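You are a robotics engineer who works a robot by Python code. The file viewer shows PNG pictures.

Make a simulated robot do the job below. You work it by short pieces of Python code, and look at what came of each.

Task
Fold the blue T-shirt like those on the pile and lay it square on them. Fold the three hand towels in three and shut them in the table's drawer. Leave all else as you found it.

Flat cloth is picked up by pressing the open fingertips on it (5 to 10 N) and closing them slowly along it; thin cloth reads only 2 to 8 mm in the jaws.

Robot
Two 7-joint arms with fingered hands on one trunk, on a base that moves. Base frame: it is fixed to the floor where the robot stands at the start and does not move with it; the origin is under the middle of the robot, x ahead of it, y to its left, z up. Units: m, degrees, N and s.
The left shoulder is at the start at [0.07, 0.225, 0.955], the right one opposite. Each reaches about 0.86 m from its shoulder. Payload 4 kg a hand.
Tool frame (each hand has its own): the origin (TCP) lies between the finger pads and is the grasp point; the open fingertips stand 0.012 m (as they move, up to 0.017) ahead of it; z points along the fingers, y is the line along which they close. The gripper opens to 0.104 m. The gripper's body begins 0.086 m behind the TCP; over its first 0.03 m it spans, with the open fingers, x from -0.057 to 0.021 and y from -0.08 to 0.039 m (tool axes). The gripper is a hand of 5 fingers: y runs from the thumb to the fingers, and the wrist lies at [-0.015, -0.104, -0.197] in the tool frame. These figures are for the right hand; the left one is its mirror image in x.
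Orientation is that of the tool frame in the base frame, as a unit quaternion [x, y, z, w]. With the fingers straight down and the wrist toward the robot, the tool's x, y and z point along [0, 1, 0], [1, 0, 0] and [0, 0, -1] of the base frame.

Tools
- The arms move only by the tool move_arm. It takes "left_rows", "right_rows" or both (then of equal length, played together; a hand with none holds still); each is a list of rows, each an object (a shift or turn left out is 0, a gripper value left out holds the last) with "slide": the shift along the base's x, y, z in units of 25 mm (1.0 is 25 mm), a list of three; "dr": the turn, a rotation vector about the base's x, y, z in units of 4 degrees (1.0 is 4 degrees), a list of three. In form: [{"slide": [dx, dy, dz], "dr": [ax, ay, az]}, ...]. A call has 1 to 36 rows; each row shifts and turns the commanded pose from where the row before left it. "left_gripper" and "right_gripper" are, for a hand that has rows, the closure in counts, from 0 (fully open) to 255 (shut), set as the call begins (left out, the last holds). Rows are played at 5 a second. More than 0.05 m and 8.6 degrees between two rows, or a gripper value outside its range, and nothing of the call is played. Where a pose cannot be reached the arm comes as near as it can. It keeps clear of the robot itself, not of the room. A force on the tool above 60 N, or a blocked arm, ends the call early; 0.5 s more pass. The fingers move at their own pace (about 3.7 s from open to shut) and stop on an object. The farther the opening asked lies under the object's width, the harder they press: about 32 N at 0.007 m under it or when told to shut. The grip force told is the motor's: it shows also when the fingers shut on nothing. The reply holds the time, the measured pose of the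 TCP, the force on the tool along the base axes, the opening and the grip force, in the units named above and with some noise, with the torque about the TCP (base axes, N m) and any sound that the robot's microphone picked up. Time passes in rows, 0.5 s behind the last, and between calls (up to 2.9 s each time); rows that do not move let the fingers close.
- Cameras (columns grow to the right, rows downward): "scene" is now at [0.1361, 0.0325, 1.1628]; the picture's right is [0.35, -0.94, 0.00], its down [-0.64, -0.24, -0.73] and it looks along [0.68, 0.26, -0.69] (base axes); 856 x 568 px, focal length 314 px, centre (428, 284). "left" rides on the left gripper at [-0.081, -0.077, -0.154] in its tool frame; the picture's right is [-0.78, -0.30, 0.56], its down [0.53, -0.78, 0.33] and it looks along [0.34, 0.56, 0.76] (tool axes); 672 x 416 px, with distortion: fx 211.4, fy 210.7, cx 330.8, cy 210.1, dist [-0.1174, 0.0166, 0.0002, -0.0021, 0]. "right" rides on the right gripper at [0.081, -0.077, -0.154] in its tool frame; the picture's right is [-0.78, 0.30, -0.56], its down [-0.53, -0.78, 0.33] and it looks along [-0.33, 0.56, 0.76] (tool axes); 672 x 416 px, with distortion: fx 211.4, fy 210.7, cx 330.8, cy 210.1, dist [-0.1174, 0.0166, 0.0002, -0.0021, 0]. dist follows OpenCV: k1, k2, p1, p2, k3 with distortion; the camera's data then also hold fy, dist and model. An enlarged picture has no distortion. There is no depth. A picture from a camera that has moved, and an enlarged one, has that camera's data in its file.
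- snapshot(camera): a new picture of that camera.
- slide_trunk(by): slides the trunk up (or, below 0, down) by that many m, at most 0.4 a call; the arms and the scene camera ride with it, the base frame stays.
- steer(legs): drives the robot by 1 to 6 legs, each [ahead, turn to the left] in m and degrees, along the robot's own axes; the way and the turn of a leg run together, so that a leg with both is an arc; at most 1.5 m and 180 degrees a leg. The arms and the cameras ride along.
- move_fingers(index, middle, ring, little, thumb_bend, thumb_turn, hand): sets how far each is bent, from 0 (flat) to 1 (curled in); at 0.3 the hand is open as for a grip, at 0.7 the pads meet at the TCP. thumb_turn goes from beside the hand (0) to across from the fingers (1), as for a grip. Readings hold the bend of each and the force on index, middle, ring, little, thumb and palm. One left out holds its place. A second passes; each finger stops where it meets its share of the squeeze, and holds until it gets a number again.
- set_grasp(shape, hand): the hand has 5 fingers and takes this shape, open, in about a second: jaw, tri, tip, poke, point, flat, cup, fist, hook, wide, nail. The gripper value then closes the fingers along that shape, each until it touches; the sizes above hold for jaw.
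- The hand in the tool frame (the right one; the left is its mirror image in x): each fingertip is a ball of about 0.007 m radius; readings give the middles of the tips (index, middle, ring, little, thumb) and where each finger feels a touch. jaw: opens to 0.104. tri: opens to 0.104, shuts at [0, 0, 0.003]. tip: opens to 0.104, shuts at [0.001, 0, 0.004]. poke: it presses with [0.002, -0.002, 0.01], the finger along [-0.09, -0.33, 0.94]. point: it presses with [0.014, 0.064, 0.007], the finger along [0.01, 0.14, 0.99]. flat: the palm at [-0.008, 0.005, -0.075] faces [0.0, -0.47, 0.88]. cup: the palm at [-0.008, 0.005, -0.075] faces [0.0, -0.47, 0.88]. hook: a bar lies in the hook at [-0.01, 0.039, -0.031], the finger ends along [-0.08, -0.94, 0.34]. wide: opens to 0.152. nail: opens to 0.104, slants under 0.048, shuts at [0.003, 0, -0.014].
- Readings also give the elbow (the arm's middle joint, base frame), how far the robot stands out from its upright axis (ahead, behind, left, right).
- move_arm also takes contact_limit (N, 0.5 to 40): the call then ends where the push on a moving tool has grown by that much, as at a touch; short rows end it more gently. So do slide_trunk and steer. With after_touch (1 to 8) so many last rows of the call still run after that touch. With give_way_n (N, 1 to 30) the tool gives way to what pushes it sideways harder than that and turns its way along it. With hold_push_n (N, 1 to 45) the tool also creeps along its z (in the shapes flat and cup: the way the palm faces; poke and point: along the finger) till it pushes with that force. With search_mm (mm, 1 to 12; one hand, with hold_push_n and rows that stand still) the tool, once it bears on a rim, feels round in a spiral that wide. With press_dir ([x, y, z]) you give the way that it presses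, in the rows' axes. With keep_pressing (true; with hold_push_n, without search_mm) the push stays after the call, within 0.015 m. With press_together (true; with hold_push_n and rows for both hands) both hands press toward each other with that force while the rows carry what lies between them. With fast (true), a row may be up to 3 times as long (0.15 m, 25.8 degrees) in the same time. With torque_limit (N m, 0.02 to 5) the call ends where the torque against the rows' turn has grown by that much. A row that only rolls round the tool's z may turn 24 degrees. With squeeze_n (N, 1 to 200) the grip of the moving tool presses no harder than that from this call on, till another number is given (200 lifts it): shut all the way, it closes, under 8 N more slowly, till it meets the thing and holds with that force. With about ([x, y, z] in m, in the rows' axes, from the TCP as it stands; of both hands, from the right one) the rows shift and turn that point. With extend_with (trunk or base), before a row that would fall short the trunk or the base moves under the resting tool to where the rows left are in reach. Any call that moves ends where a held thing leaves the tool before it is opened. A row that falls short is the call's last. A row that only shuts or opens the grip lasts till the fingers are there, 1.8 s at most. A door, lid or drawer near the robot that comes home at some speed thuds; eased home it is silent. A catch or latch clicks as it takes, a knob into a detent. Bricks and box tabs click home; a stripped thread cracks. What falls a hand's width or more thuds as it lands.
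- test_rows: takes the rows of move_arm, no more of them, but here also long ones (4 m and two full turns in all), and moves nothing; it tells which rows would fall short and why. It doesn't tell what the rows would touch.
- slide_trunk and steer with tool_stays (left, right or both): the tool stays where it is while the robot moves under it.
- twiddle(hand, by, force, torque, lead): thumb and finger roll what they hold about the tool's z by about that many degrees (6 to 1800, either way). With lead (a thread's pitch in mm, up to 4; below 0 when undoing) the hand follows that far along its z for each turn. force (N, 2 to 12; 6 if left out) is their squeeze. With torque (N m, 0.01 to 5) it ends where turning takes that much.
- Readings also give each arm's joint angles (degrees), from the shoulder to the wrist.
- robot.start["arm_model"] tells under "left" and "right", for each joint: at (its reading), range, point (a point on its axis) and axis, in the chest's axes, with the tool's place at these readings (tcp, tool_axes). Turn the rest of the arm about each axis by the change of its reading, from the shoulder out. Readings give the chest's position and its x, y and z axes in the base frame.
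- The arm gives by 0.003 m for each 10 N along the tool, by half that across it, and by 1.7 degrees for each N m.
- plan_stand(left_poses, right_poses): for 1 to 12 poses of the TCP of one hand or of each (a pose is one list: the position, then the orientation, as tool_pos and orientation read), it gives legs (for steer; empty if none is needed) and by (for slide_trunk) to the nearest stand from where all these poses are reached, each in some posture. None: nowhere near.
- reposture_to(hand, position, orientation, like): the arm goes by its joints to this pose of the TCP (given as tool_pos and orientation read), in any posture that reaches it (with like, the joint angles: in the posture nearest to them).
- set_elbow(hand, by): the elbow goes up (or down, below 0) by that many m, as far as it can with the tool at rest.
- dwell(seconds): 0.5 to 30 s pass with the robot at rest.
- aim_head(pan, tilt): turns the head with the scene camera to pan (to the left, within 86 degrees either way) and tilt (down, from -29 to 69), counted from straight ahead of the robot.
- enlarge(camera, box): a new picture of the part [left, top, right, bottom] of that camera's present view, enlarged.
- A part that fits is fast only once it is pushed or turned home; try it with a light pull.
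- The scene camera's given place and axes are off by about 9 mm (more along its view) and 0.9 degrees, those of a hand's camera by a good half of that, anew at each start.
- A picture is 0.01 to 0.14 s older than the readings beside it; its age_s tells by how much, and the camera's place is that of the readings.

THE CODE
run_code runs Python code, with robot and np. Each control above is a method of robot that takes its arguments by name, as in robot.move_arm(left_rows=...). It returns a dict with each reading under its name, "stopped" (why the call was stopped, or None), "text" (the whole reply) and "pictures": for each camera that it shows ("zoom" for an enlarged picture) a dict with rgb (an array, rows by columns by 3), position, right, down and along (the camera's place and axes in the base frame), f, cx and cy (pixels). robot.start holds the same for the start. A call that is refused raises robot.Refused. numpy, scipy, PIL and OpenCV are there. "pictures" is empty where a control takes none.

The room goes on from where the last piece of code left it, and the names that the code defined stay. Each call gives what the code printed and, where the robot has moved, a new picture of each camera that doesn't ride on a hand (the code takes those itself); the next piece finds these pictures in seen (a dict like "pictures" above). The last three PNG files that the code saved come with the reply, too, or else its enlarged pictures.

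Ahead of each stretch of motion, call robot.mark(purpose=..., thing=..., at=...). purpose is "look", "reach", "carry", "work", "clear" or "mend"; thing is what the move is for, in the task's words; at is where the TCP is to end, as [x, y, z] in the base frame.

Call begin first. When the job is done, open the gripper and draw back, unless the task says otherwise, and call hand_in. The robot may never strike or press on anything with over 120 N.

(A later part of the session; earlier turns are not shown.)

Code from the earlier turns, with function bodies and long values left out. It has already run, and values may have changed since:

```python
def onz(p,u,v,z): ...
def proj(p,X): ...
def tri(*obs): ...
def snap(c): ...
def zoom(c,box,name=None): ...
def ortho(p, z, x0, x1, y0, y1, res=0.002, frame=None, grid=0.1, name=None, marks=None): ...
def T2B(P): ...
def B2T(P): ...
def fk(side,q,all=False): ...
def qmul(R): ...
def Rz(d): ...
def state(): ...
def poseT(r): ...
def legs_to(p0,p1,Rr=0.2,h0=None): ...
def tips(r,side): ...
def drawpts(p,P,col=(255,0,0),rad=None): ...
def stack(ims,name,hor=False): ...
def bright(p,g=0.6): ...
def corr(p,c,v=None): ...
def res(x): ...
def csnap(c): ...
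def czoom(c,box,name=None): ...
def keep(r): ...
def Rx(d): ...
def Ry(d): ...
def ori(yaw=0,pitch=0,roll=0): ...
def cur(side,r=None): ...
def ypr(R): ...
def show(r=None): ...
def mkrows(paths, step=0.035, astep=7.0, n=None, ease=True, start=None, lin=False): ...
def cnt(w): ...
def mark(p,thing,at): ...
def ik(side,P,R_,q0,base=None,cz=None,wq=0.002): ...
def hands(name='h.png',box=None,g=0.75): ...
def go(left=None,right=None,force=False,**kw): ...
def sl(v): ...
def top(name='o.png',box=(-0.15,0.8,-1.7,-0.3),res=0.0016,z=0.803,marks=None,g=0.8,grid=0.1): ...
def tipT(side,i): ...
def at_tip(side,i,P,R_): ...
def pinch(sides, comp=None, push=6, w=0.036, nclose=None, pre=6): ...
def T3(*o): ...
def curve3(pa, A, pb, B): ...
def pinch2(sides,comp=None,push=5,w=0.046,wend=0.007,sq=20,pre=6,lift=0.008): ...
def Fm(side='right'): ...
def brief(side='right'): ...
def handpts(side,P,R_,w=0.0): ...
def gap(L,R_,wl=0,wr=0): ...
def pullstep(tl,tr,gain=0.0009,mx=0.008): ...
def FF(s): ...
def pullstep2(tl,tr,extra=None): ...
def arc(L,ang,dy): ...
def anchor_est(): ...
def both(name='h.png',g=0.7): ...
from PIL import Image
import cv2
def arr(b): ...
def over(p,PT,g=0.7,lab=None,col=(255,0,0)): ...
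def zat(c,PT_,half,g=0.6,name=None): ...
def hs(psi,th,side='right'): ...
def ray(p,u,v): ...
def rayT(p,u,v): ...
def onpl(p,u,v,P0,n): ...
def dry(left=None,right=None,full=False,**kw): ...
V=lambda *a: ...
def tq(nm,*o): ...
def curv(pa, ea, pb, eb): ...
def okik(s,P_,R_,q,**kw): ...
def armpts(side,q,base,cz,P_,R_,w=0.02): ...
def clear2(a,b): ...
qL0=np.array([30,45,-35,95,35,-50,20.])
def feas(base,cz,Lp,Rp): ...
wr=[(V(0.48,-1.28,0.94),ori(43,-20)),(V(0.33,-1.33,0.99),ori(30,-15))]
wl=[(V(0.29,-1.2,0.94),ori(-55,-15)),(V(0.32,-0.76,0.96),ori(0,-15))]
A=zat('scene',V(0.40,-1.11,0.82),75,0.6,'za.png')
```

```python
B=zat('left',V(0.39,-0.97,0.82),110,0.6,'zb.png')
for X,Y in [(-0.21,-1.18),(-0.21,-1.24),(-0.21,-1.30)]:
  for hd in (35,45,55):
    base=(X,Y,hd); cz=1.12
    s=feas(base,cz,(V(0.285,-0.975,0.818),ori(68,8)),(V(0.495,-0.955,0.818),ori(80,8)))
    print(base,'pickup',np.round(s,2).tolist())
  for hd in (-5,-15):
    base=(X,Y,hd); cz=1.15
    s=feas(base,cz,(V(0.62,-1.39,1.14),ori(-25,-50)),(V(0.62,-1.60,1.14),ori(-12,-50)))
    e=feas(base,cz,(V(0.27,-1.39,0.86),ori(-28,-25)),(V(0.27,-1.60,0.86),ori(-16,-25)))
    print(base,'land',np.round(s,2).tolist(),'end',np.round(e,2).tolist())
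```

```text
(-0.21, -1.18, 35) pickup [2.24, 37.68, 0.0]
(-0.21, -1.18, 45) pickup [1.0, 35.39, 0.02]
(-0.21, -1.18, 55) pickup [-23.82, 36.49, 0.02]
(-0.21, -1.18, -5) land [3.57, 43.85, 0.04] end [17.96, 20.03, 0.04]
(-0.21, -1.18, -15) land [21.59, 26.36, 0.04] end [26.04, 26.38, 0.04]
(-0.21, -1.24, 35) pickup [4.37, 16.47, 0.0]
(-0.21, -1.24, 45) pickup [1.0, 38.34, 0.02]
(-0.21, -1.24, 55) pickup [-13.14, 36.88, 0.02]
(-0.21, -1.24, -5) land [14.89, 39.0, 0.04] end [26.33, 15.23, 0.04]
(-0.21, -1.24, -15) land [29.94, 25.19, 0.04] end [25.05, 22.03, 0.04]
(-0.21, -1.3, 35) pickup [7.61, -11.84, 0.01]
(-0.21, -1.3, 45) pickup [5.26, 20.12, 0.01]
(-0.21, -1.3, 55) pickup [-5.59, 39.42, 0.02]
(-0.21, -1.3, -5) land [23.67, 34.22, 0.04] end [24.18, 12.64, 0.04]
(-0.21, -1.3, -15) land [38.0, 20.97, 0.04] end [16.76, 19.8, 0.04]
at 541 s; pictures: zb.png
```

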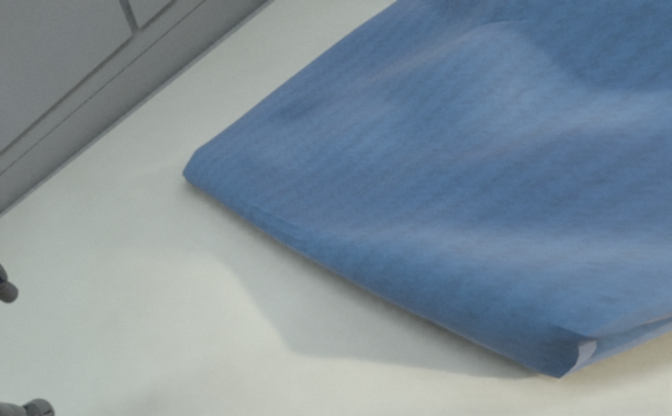

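```python
tq('near bottom',(A,193,504),(B,558,378)); tq('near top',(A,218,463),(B,597,341)); tq('far top',(A,165,118),(B,198,150)); tq('far front',(A,129,145),(B,183,174))
for X,Y,hd in [(-0.21,-1.27,40),(-0.21,-1.30,43),(-0.25,-1.27,40),(-0.25,-1.30,45)]:
    base=(X,Y,hd)
    for cz in (1.10,1.17):
      for yl,pl in [(68,8),(58,6),(50,4)]:
        Lp=(V(0.285,-0.975,0.818),ori(yl,pl)); Rp=(V(0.495,-0.955,0.818),ori(82,6))
        print(base,cz,yl,pl,np.round(feas(base,cz,Lp,Rp),2).tolist(),np.round(ik('left',*Lp,qL0,base=base,cz=cz)[0]).tolist())
```

```text
near bottom [ 0.252 -0.97   0.808] [0.0013 0.0013] d=1.287
near top [ 0.258 -0.981  0.834] [0.0032 0.0032] d=1.313
far top [ 0.526 -0.956  0.837] [0.0016 0.0016] d=1.375
far front [ 0.522 -0.933  0.822] [0.0005 0.0005] d=1.348
(-0.21, -1.27, 40) 1.1 68 8 [6.91, 23.84, 0.01] [53.0, -15.0, -50.0, 70.0, 4.0, -108.0, 75.0]
(-0.21, -1.27, 40) 1.1 58 6 [10.48, 23.84, 0.01] [52.0, -12.0, -51.0, 74.0, 5.0, -105.0, 67.0]
(-0.21, -1.27, 40) 1.1 50 4 [13.37, 23.84, 0.02] [51.0, -10.0, -52.0, 78.0, 6.0, -101.0, 61.0]
(-0.21, -1.27, 40) 1.17 68 8 [8.75, 7.96, 0.02] [48.0, -14.0, -52.0, 65.0, 0.0, -99.0, 77.0]
(-0.21, -1.27, 40) 1.17 58 6 [11.38, 7.96, 0.02] [46.0, -12.0, -53.0, 69.0, 1.0, -96.0, 69.0]
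(-0.21, -1.27, 40) 1.17 50 4 [13.68, 7.96, 0.03] [45.0, -9.0, -54.0, 73.0, 1.0, -92.0, 62.0]
(-0.21, -1.3, 43) 1.1 68 8 [7.61, 17.64, 0.01] [56.0, -15.0, -50.0, 65.0, 5.0, -104.0, 73.0]
(-0.21, -1.3, 43) 1.1 58 6 [10.3, 17.64, 0.02] [54.0, -13.0, -51.0, 70.0, 7.0, -101.0, 65.0]
(-0.21, -1.3, 43) 1.1 50 4 [12.65, 17.64, 0.02] [53.0, -10.0, -52.0, 74.0, 8.0, -97.0, 59.0]
(-0.21, -1.3, 43) 1.17 68 8 [7.67, -1.93, 0.02] [50.0, -15.0, -52.0, 60.0, 2.0, -95.0, 74.0]
(-0.21, -1.3, 43) 1.17 58 6 [10.38, -1.93, 0.02] [48.0, -13.0, -53.0, 65.0, 3.0, -92.0, 66.0]
(-0.21, -1.3, 43) 1.17 50 4 [12.73, -1.93, 0.03] [47.0, -10.0, -54.0, 69.0, 3.0, -89.0, 60.0]
(-0.25, -1.27, 40) 1.1 68 8 [3.31, -7.73, 0.0] [60.0, -20.0, -50.0, 54.0, 6.0, -100.0, 76.0]
(-0.25, -1.27, 40) 1.1 58 6 [6.06, -7.73, 0.0] [58.0, -17.0, -51.0, 60.0, 6.0, -98.0, 68.0]
(-0.25, -1.27, 40) 1.1 50 4 [8.46, -7.73, 0.01] [56.0, -15.0, -52.0, 65.0, 7.0, -95.0, 61.0]
(-0.25, -1.27, 40) 1.17 68 8 [2.88, -13.2, 0.01] [55.0, -20.0, -52.0, 48.0, 3.0, -92.0, 78.0]
(-0.25, -1.27, 40) 1.17 58 6 [5.79, -13.2, 0.01] [52.0, -17.0, -53.0, 54.0, 3.0, -89.0, 69.0]
(-0.25, -1.27, 40) 1.17 50 4 [8.26, -13.2, 0.02] [51.0, -15.0, -54.0, 59.0, 3.0, -86.0, 63.0]
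(-0.25, -1.3, 45) 1.1 68 8 [1.0, -7.02, 0.0] [68.0, -22.0, -60.0, 44.0, 19.0, -93.0, 77.0]
(-0.25, -1.3, 45) 1.1 58 6 [1.85, -7.02, 0.01] [61.0, -21.0, -52.0, 51.0, 8.0, -91.0, 64.0]
(-0.25, -1.3, 45) 1.1 50 4 [4.46, -7.02, 0.01] [59.0, -19.0, -53.0, 56.0, 9.0, -89.0, 58.0]
(-0.25, -1.3, 45) 1.17 68 8 [1.0, -12.47, 0.01] [68.0, -22.0, -76.0, 36.0, 31.0, -81.0, 83.0]
(-0.25, -1.3, 45) 1.17 58 6 [1.07, -12.47, 0.02] [56.0, -22.0, -54.0, 44.0, 5.0, -82.0, 66.0]
(-0.25, -1.3, 45) 1.17 50 4 [3.88, -12.47, 0.02] [54.0, -19.0, -54.0, 50.0, 5.0, -80.0, 59.0]
at 541 s; pictures: none, as the robot has not moved
```

```python
mark('reach','blue T-shirt',(0.39,-0.965,0.90))
keep(robot.steer(legs=[[0,86],[-0.34,0],[0,-46],[0.06,0]])); show()
top('o.png',box=(0.15,0.65,-1.4,-0.8),res=0.0007,z=0.82,grid=0.05)
```

```text
t 550.1 stopped: None | base [-0.2   -1.256 40.5  ] chest z 1.1256
  left [ 0.0839 -0.7518  0.9612] ypr [ 40.4 -15.1  -0.1] F [2.1 0.2 0.8] w 0.0591 g 0.0 ff [0.0, 0.0, 0.0, 0.0, 0.0, 0.1] q [79.7, 57.8, -78.5, 126.3, 38.6, -76.0, 71.5] elb [-0.32 -0.71  1.1 ]
  right [ 0.4614 -1.1782  0.9912] ypr [ 70.2 -14.9  -0.1] F [ 2.9  2.4 -2.2] w 0.0594 g 0.0 ff [0.1, 0.1, 0.1, 0.0, 0.1, 0.1] q [30.5, 53.4, 1.9, 102.7, 74.6, -78.9, -14.2] elb [ 0.26 -1.51  0.97]
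at 550 s; pictures: scene, o.png
```

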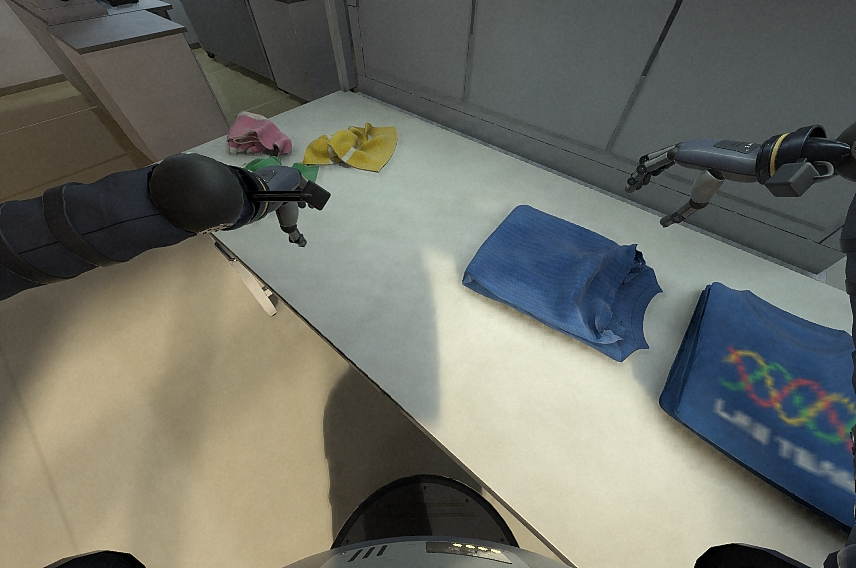

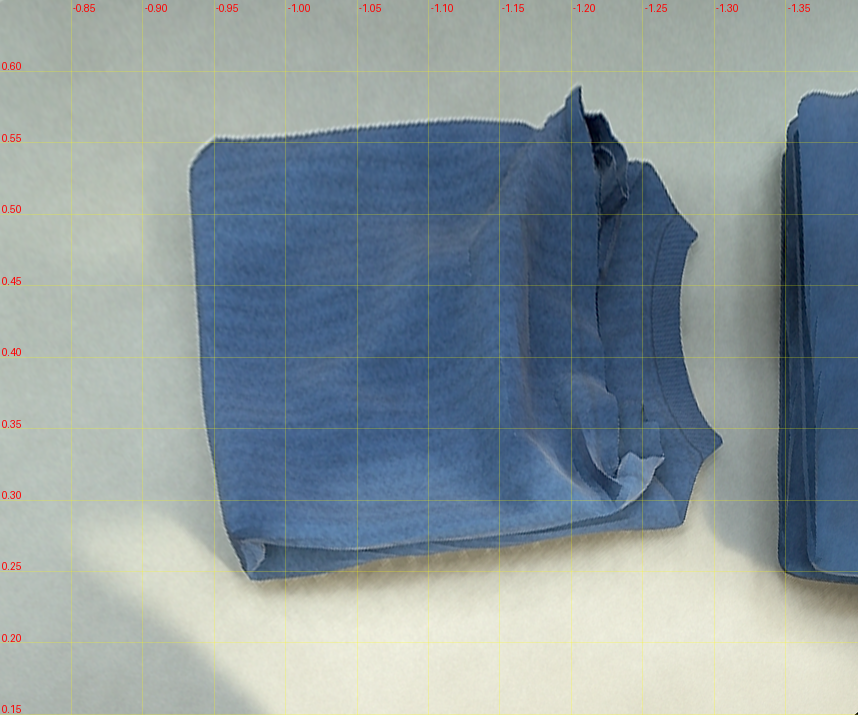

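```python
RL=ori(62,8); RR=ori(82,8)
wl=[(V(0.27,-0.93,0.90),ori(58,2)),(V(0.30,-0.964,0.865),RL),(V(0.30,-0.964,0.825),RL)]
wr=[(V(0.49,-0.99,0.92),ori(80,2)),(V(0.495,-0.95,0.865),RR),(V(0.495,-0.95,0.825),RR)]
print(dry(left=wl,right=wr,step=0.028))
mark('reach','blue T-shirt',(0.397,-0.957,0.82))
r=go(left=wl,right=wr,lg=cnt(0.05),rg=cnt(0.05),step=0.028,still=1)
hands('h.png',box=[190,130,470,350])
```

```text
(15, 'every row is in reach')
t 553.7 stopped: None | base [-0.2   -1.256 40.5  ] chest z 1.1255
  left [ 0.3013 -0.9631  0.8243] ypr [62.1  8.1  0.1] F [ 1.1 -0.6  3.9] w 0.0501 g 0.1 ff [0.1, 0.0, 0.1, 0.1, 0.0, 0.0] q [77.8, -5.4, -89.8, 67.5, 49.5, -89.3, 95.7] elb [-0.02 -0.87  1.06]
  right [ 0.4964 -0.9489  0.8241] ypr [81.8  8.2 -0.2] F [0.4 1.9 1.4] w 0.0501 g 0.0 ff [0.1, 0.0, 0.0, 0.0, 0.0, 0.0] q [67.9, 14.9, -35.1, 34.5, 54.8, -72.2, -37.3] elb [ 0.28 -1.24  1.02]
   ["left joints allow a turn about the tool's z of: [130.0, -30.0]", "right joints allow a turn about the tool's z of: [90.0, -10.0]"]
at 554 s; pictures: scene, h.png
```

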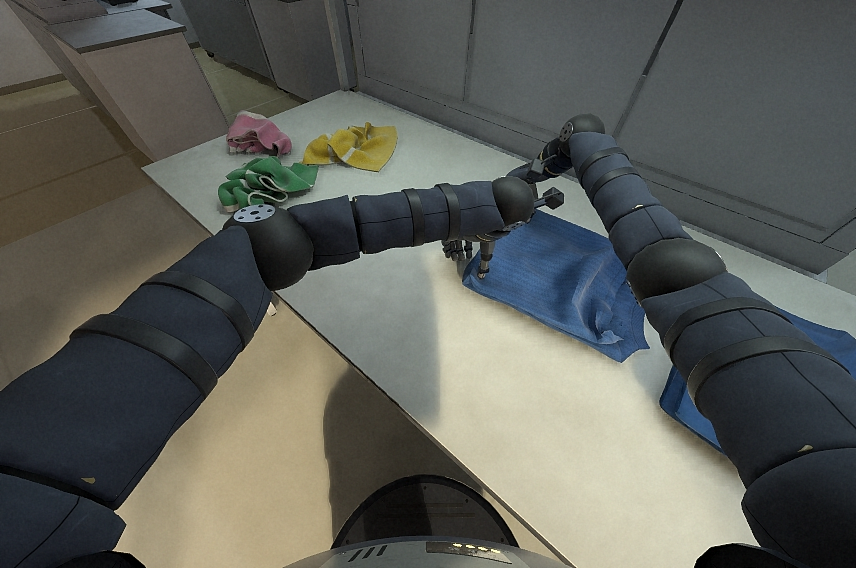

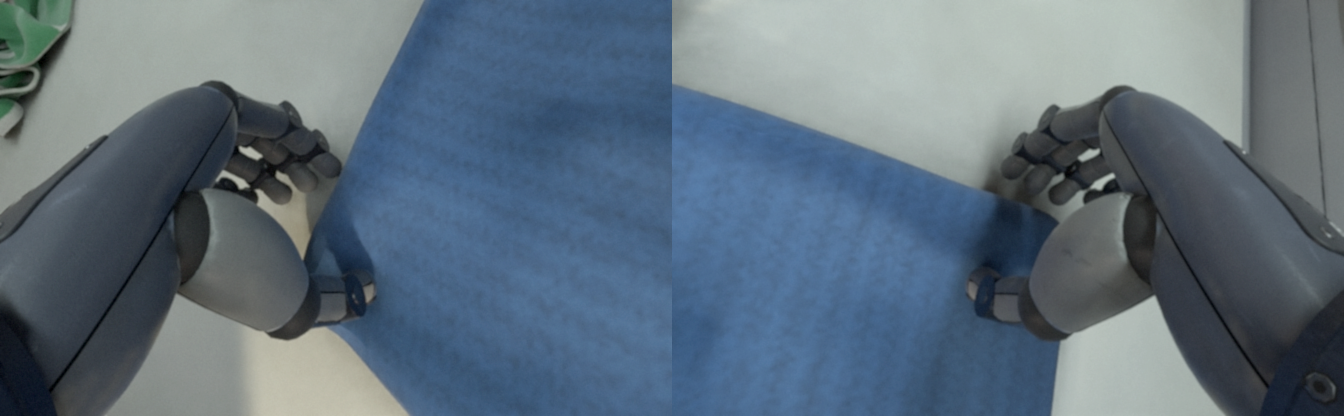

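```python
uv_=lambda a:V(np.cos(np.radians(a)),np.sin(np.radians(a)),0)
r=pinch2(['left','right'],comp={'left':-uv_(62)*0.013,'right':-uv_(82)*0.013},push=5,w=0.05,wend=0.013,sq=24)
pl,_=cur('left'); pr_,_=cur('right')
mark('carry','blue T-shirt',(0.27,-1.49,0.86))
r=go(left=[(pl+V(0.004,-0.035,0.07),ori(60,2))],right=[(pr_+V(0.004,-0.035,0.07),ori(80,2))],n=6,still=1)
hands('h.png',box=[150,110,520,410])
A=zat('scene',V(0.38,-1.08,0.85),90,0.6,'za.png')
```

```text
pressed [('left', array([0.8137, 0.8138, 0.8231]), 3.3), ('right', array([0.81  , 0.8109, 0.8213]), 1.8)] None
gathered [('left', 0.0134, 1.9, array([ 0.295 , -0.9752,  0.8198]), array([ 0.0139,  0.0133, -0.0109])), ('right', 0.0087, 1.0, array([ 0.4935, -0.9624,  0.8168]), array([ 0.0112,  0.0114, -0.0135]))]
t 559.2 stopped: None | base [-0.2   -1.256 40.5  ] chest z 1.1255
  left [ 0.295  -0.9756  0.8273] ypr [62.   8.1  0.1] F [ 1.4 -1.  -0.3] w 0.0056 g 24.1 ff [0.0, 0.0, 0.1, 0.0, 0.1, 0.0] q [77.6, -5.5, -89.4, 69.9, 49.2, -91.2, 97.4] elb [-0.02 -0.87  1.06]
  right [ 0.4941 -0.963   0.8236] ypr [81.8  8.2 -0.2] F [ 0.2  1.7 -0.1] w 0.0008 g 23.8 ff [0.1, 0.0, 0.1, 0.0, 0.1, 0.0] q [64.9, 17.8, -34.5, 41.2, 54.9, -74.1, -35.3] elb [ 0.28 -1.26  1.01]
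   ["left joints allow a turn about the tool's z of: [140.0, -30.0]", "right joints allow a turn about the tool's z of: [90.0, -10.0]"]
[('left', [[-0.0062, 0.011, 0.0034], [0.0106, 0.0102, 0.0032], [-0.0014, -0.007, 0.0009]]), ('right', [[0.0091, 0.0077, 0.0043], [-0.0111, 0.0068, 0.0035], [0.0018, -0.0101, 0.0027]])]
t 561.2 stopped: None | base [-0.2   -1.256 40.5  ] chest z 1.1257
  left [ 0.2992 -1.0104  0.8965] ypr [59.9  2.3  0. ] F [ 0.   0.  -0.4] w 0.0056 g 23.8 ff [0.0, 0.0, 0.0, 0.0, 0.0, 0.0] q [84.0, -9.4, -87.9, 74.5, 49.4, -98.5, 100.0] elb [-0.   -0.89  1.09]
  right [ 0.4983 -0.998   0.8926] ypr [80.5  2.2  0.2] F [2.  0.8 0.3] w 0.0 g 23.9 ff [0.0, 0.1, 0.0, 0.0, 0.0, 0.0] q [61.6, 26.5, -29.2, 59.2, 58.5, -80.3, -29.1] elb [ 0.3  -1.31  1.  ]
   ["left joints allow a turn about the tool's z of: [150.0, -30.0]", "right joints allow a turn about the tool's z of: [120.0, -30.0]"]
at 562 s; pictures: scene, h.png, za.png
```

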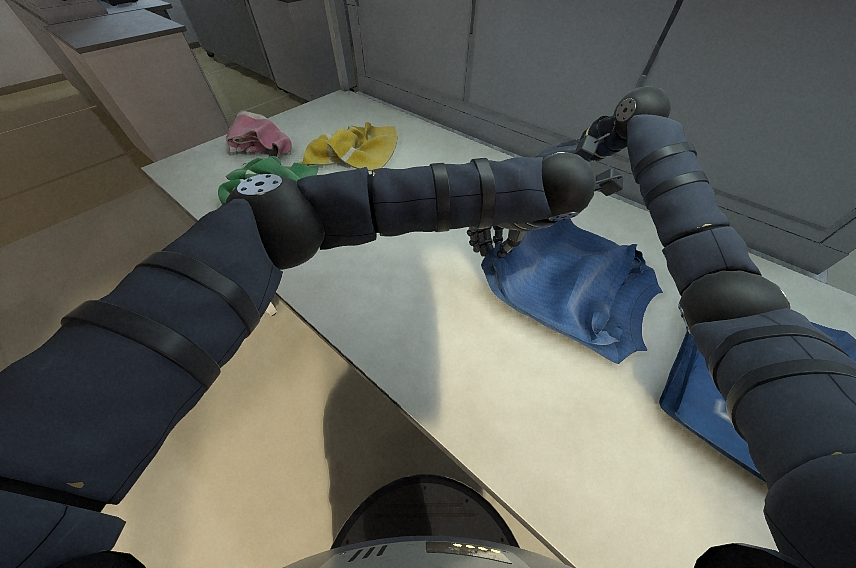

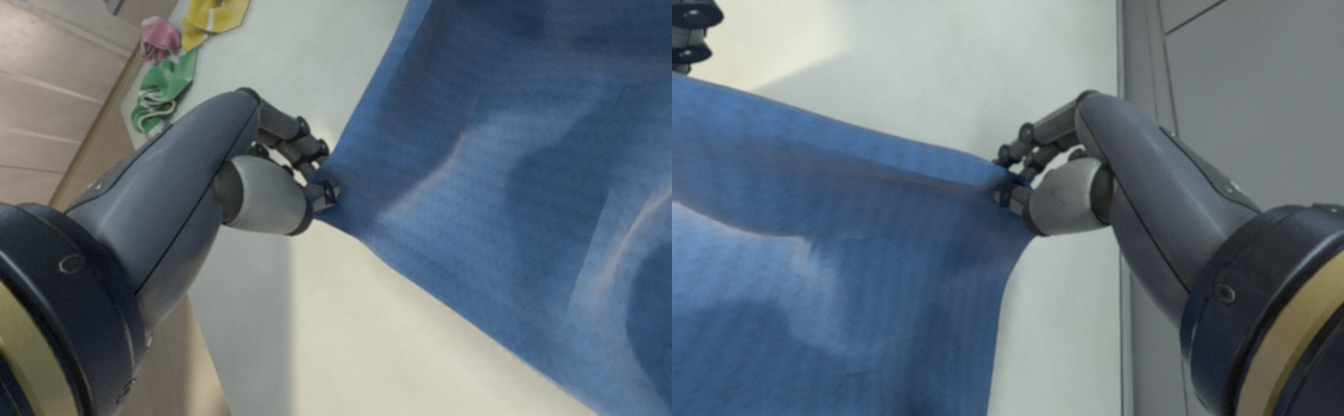

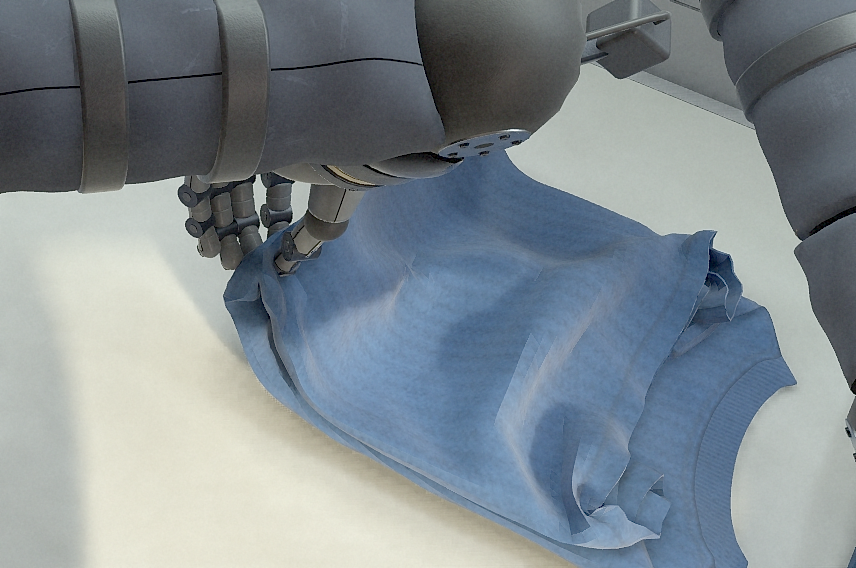

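```python
wl=[(V(0.303,-1.02,1.0),ori(52,-15)),(V(0.306,-0.985,1.115),ori(40,-35))]
wr=[(V(0.501,-1.035,1.0),ori(70,-15)),(V(0.492,-1.057,1.115),ori(55,-35))]
print(dry(left=wl,right=wr,step=0.025))
r=go(left=wl,right=wr,step=0.025,quiet=True)
keep(robot.slide_trunk(by=0.10)); show()
both()
```

```text
(11, 'every row is in reach')
t 566.3 stopped: None | base [-0.2   -1.256 40.5  ] chest z 1.2252
  left [ 0.3065 -0.9851  1.2138] ypr [ 40.2 -35.   -0.1] F [2.5 0.1 0.4] w 0.0042 g 24.1 ff [0.1, 0.0, 0.1, 0.0, 0.0, 0.0] q [108.8, -0.1, -91.5, 97.9, 36.8, -95.0, 96.1] elb [-0.04 -0.85  1.33]
  right [ 0.4927 -1.0575  1.2142] ypr [ 55.  -35.3   0. ] F [ 1.7  0.5 -3.8] w 0.0 g 23.8 ff [0.0, 0.0, 0.0, 0.0, 0.1, 0.0] q [50.6, 39.6, -9.5, 103.0, 47.3, -70.4, 7.4] elb [ 0.29 -1.41  1.08]
at 567 s; pictures: scene, h.png
```

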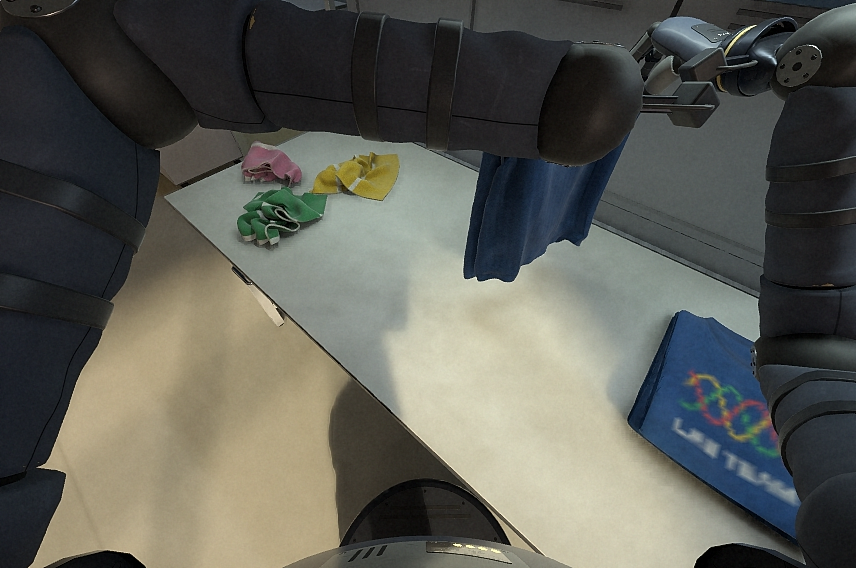

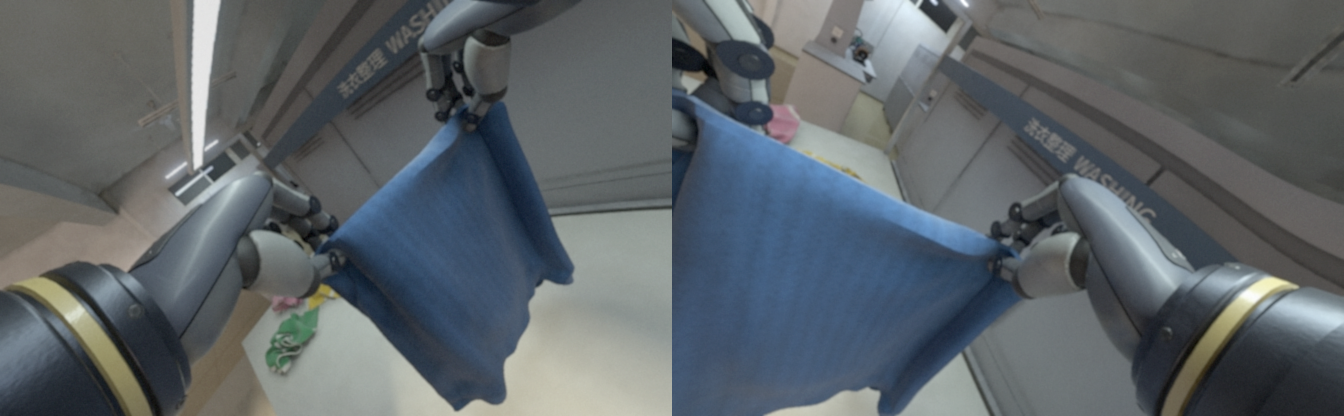

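```python
A=czoom('scene',[450,140,640,295],'za.png'); Image.fromarray(arr(bright(A,0.5))).save('za.png')
B=czoom('left',[300,90,600,415],'zb.png'); Image.fromarray(cv2.resize(arr(bright(B,0.6)),None,fx=1.5,fy=1.5,interpolation=cv2.INTER_CUBIC)).save('zb.png')
```

```text
at 568 s; pictures: za.png, zb.png
```

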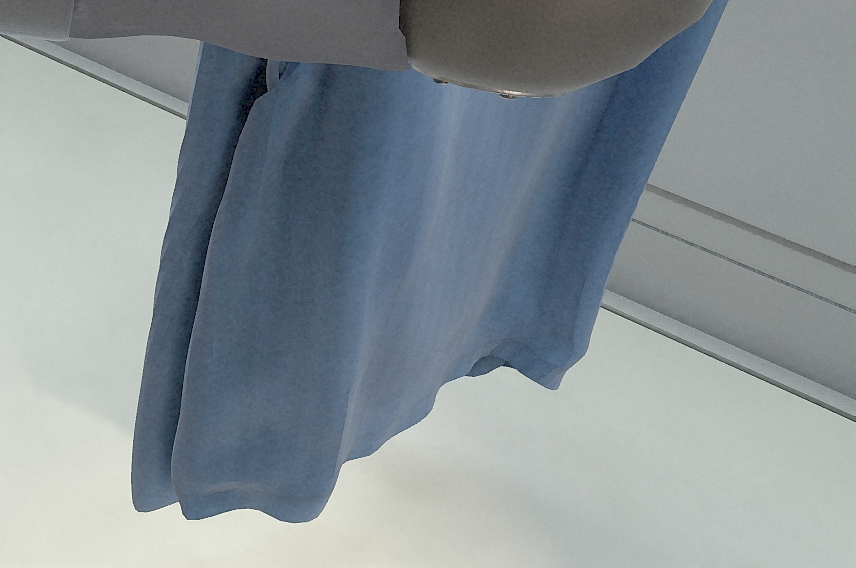

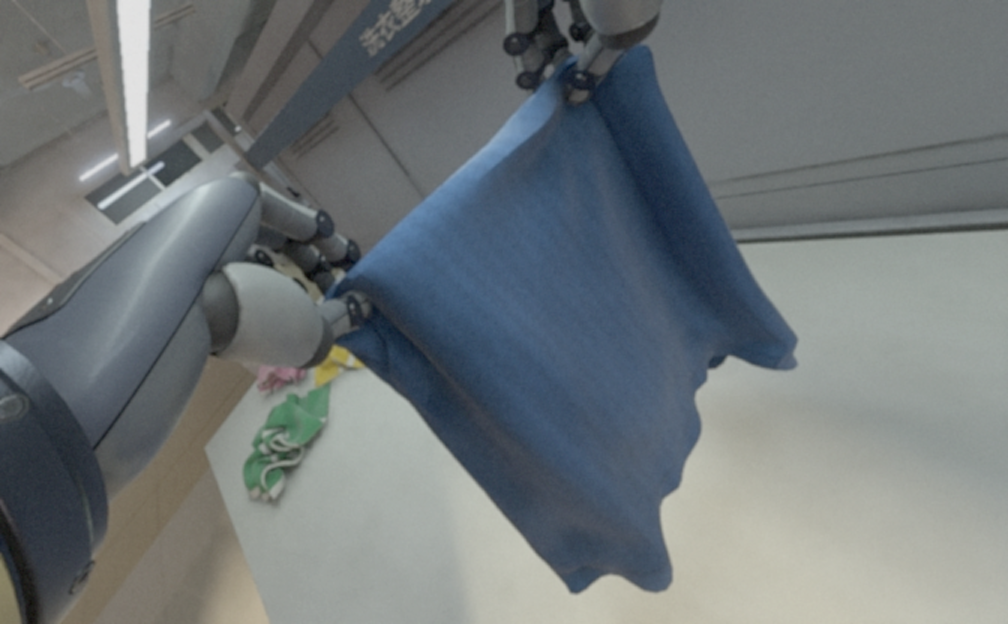

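```python
k=1.5
tq('near hem',(A,187,518),(B,573/k,592/k)); tq('bulge',(A,312,521),(B,660/k,590/k)); tq('far hem',(A,555,388),(B,793/k,368/k))
keep(robot.steer(legs=[[0,-47]])); show()
both()
```

```text
near hem [ 0.265 -1.003  0.929] [0.0024 0.0024] d=1.393
bulge [ 0.294 -1.056  0.946] [0.001 0.001] d=1.448
far hem [ 0.469 -1.113  0.945] [0.0004 0.0004] d=1.534
t 570.3 stopped: None | base [-0.197 -1.258 -6.8  ] chest z 1.2252
  left [ 0.3434 -1.4463  1.215 ] ypr [ -7.6 -35.   -0.3] F [ 2.8 -2.2  2. ] w 0.0039 g 24.3 ff [0.1, 0.0, 0.0, 0.0, 0.0, 0.0] q [108.8, 0.3, -91.3, 98.2, 36.8, -94.7, 95.7] elb [ 0.2  -1.1   1.33]
  right [ 0.4162 -1.6325  1.2148] ypr [  6.8 -35.2   0.4] F [ 2.5 -2.2 -1.5] w 0.0 g 23.7 ff [0.0, 0.0, 0.0, 0.1, 0.1, 0.0] q [50.7, 39.5, -9.6, 103.1, 46.8, -70.6, 8.1] elb [ 0.03 -1.72  1.08]
at 571 s; pictures: scene, h.png
```

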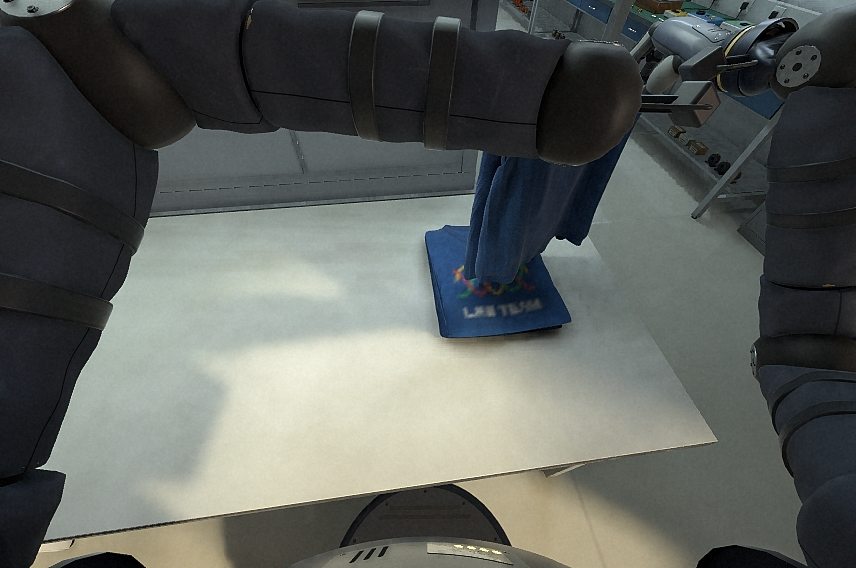

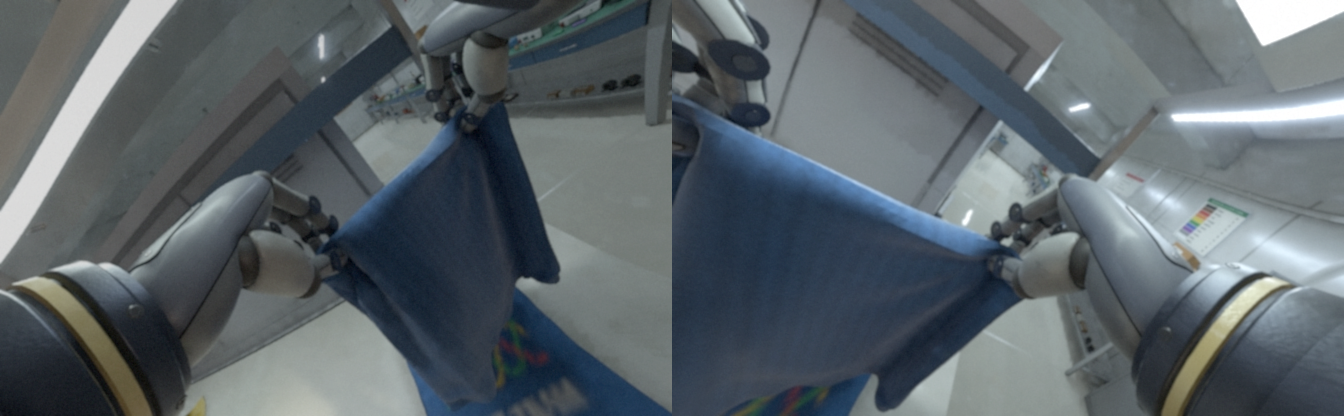

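```python
top('o.png',box=(0.15,0.7,-1.75,-1.25),res=0.0007,z=0.835,grid=0.05)
for X in (0.68,0.665,0.65):
    wl=[(V(0.52,-1.405,1.215),ori(-20,-50)),(V(X,-1.392,1.195),ori(-26,-62))]
    wr=[(V(0.545,-1.603,1.215),ori(-4,-50)),(V(X,-1.592,1.195),ori(-10,-62))]
    res_=dry(left=wl,right=wr,step=0.025); print(X,res_)
    if 'every row' in res_[1]: break
mark('carry','blue T-shirt',(0.275,-1.492,0.865))
r=go(left=wl,right=wr,step=0.025,still=3)
A=czoom('scene',[400,90,640,345],'za.png'); Image.fromarray(arr(bright(A,0.5))).save('za.png')
both()
```

```text
0.68 (16, 'every row is in reach')
t 577.5 stopped: None | base [-0.197 -1.258 -6.8  ] chest z 1.2224
  left [ 0.6793 -1.3926  1.1958] ypr [-25.5 -61.8  -0.5] F [ 2.6 -2.   0.1] w 0.0036 g 23.5 ff [0.1, 0.1, 0.0, 0.1, 0.0, 0.1] q [85.7, -4.3, -80.3, 22.6, -61.1, -11.6, 139.8] elb [ 0.21 -1.13  1.2 ]
  right [ 0.6792 -1.5923  1.1956] ypr [-10.7 -61.9   0.6] F [ 1.8 -0.9 -3.4] w 0.0 g 24.4 ff [0.0, 0.0, 0.0, 0.1, 0.0, 0.1] q [69.8, 0.5, -0.8, 36.9, -22.8, -8.4, 23.3] elb [ 0.16 -1.53  1.13]
   ["left joints allow a turn about the tool's z of: [0.0, -40.0]", "right joints allow a turn about the tool's z of: [0.0, 0.0]"]
at 578 s; pictures: scene, o.png, za.png, h.png
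```

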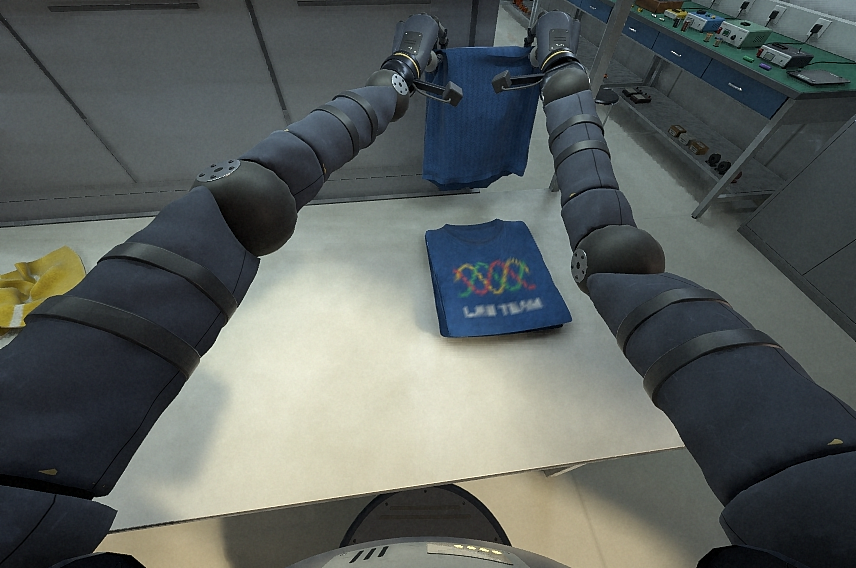

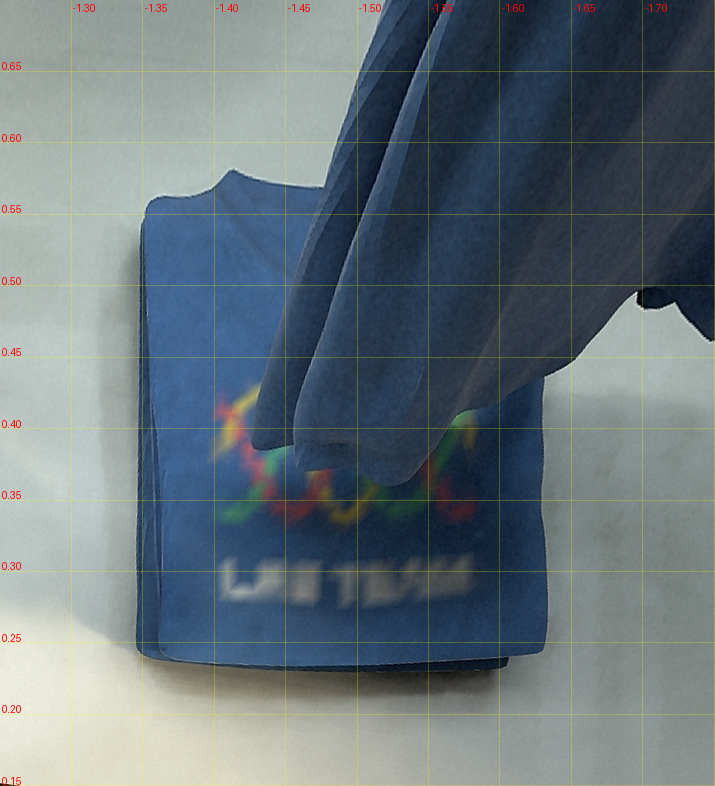

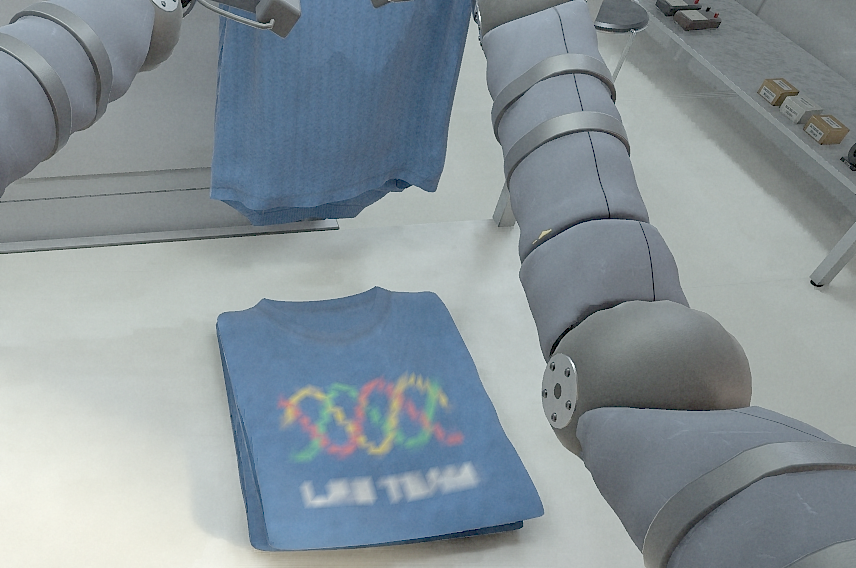

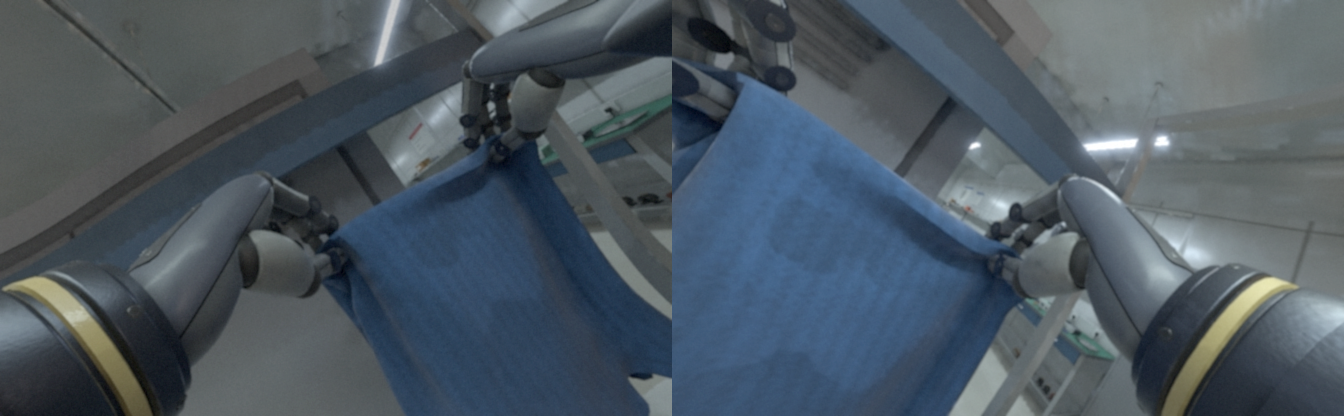

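```python
pts=[(0.66,1.15,-60),(0.622,1.10,-56),(0.555,1.088,-52),(0.46,1.03,-45),(0.37,0.948,-38),(0.315,0.895,-34)]
wl=[(V(x,-1.393,z),ori(-26,p_)) for x,z,p_ in pts]
wr=[(V(x,-1.594,z),ori(-10,p_)) for x,z,p_ in pts]
print(dry(left=wl,right=wr,step=0.02))
r=go(left=wl,right=wr,step=0.02,still=2)
top('o.png',box=(0.15,0.7,-1.75,-1.25),res=0.0007,z=0.85,grid=0.05)
both()
```

```text
(27, 'every row is in reach')
t 585.5 stopped: None | base [-0.197 -1.258 -6.8  ] chest z 1.2251
  left [ 0.315  -1.3931  0.8956] ypr [-26.  -34.3   0. ] F [ 2.5 -1.3  2.4] w 0.0034 g 23.2 ff [0.1, 0.0, 0.0, 0.1, 0.0, 0.1] q [62.9, 18.0, -103.3, 106.0, -15.4, -72.4, 97.1] elb [ 0.19 -0.99  1.08]
  right [ 0.3148 -1.594   0.8952] ypr [ -9.4 -34.1  -0.3] F [ 4.  -2.5 -1.9] w 0.0 g 23.8 ff [0.0, 0.0, 0.0, 0.0, 0.0, 0.0] q [-4.9, 22.5, -5.4, 117.6, -3.7, -41.7, 26.5] elb [-0.18 -1.61  0.92]
   ["left joints allow a turn about the tool's z of: [180.0, -90.0]", "right joints allow a turn about the tool's z of: [30.0, -60.0]"]
at 586 s; pictures: scene, o.png, h.png
```

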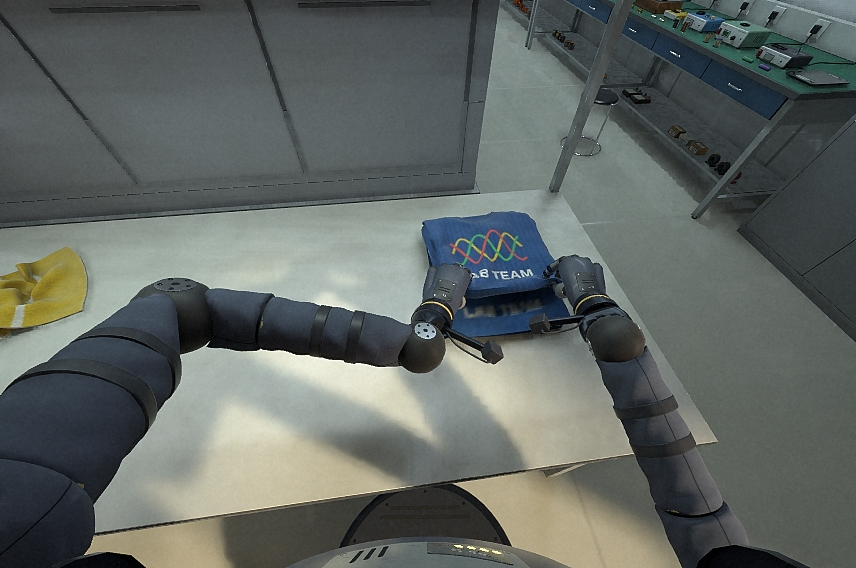

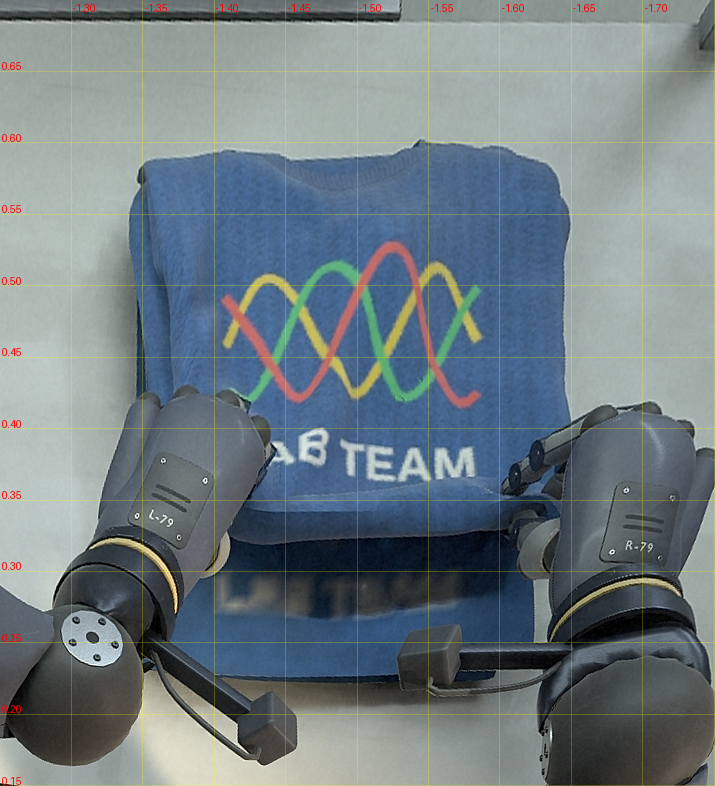

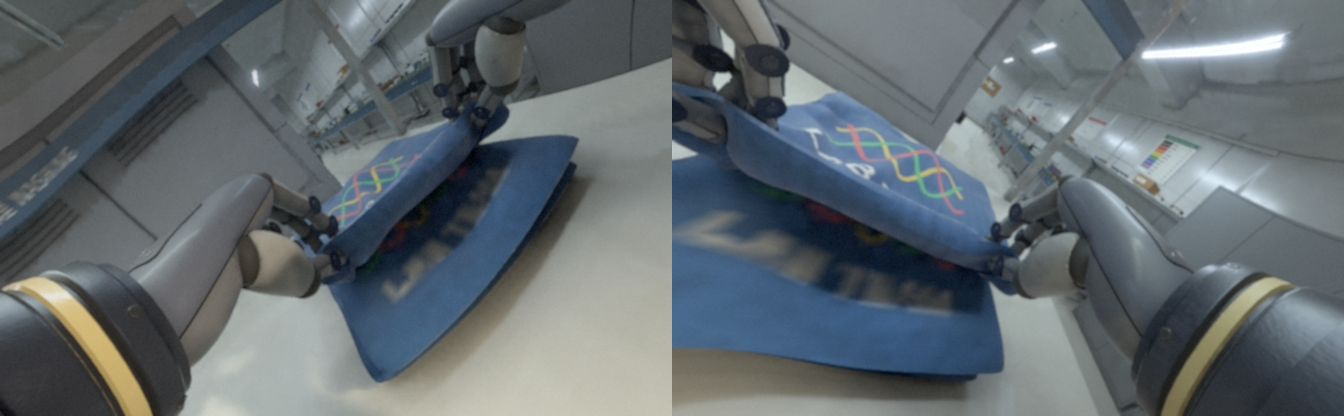

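```python
wl=[(V(0.287,-1.393,0.876),ori(-26,-34)),(V(0.266,-1.393,0.858),ori(-26,-34))]
wr=[(V(0.287,-1.594,0.876),ori(-10,-34)),(V(0.266,-1.594,0.858),ori(-10,-34))]
r=go(left=wl,right=wr,n=7,still=2)
top('o.png',box=(0.15,0.7,-1.75,-1.25),res=0.0007,z=0.86,grid=0.05)
both()
```

```text
t 591.9 stopped: None | base [-0.197 -1.258 -6.8  ] chest z 1.2243
  left [ 0.265  -1.3938  0.8605] ypr [-26.  -34.1  -0.1] F [ 4.8 -1.4  6.2] w 0.0022 g 24.2 ff [0.0, 0.0, 0.0, 0.1, 0.1, 0.0] q [57.8, 16.0, -107.8, 107.4, -21.7, -78.2, 100.1] elb [ 0.17 -1.    1.05]
  right [ 0.2667 -1.5936  0.8606] ypr [-10.3 -34.4   0.4] F [ 3.1 -1.4  4.2] w 0.0 g 23.7 ff [0.1, 0.0, 0.1, 0.0, 0.1, 0.0] q [-15.9, 21.1, -2.7, 119.8, -8.0, -33.6, 29.2] elb [-0.24 -1.6   0.92]
   ["left joints allow a turn about the tool's z of: [170.0, -90.0]", "right joints allow a turn about the tool's z of: [30.0, -60.0]"]
at 593 s; pictures: scene, o.png, h.png
```

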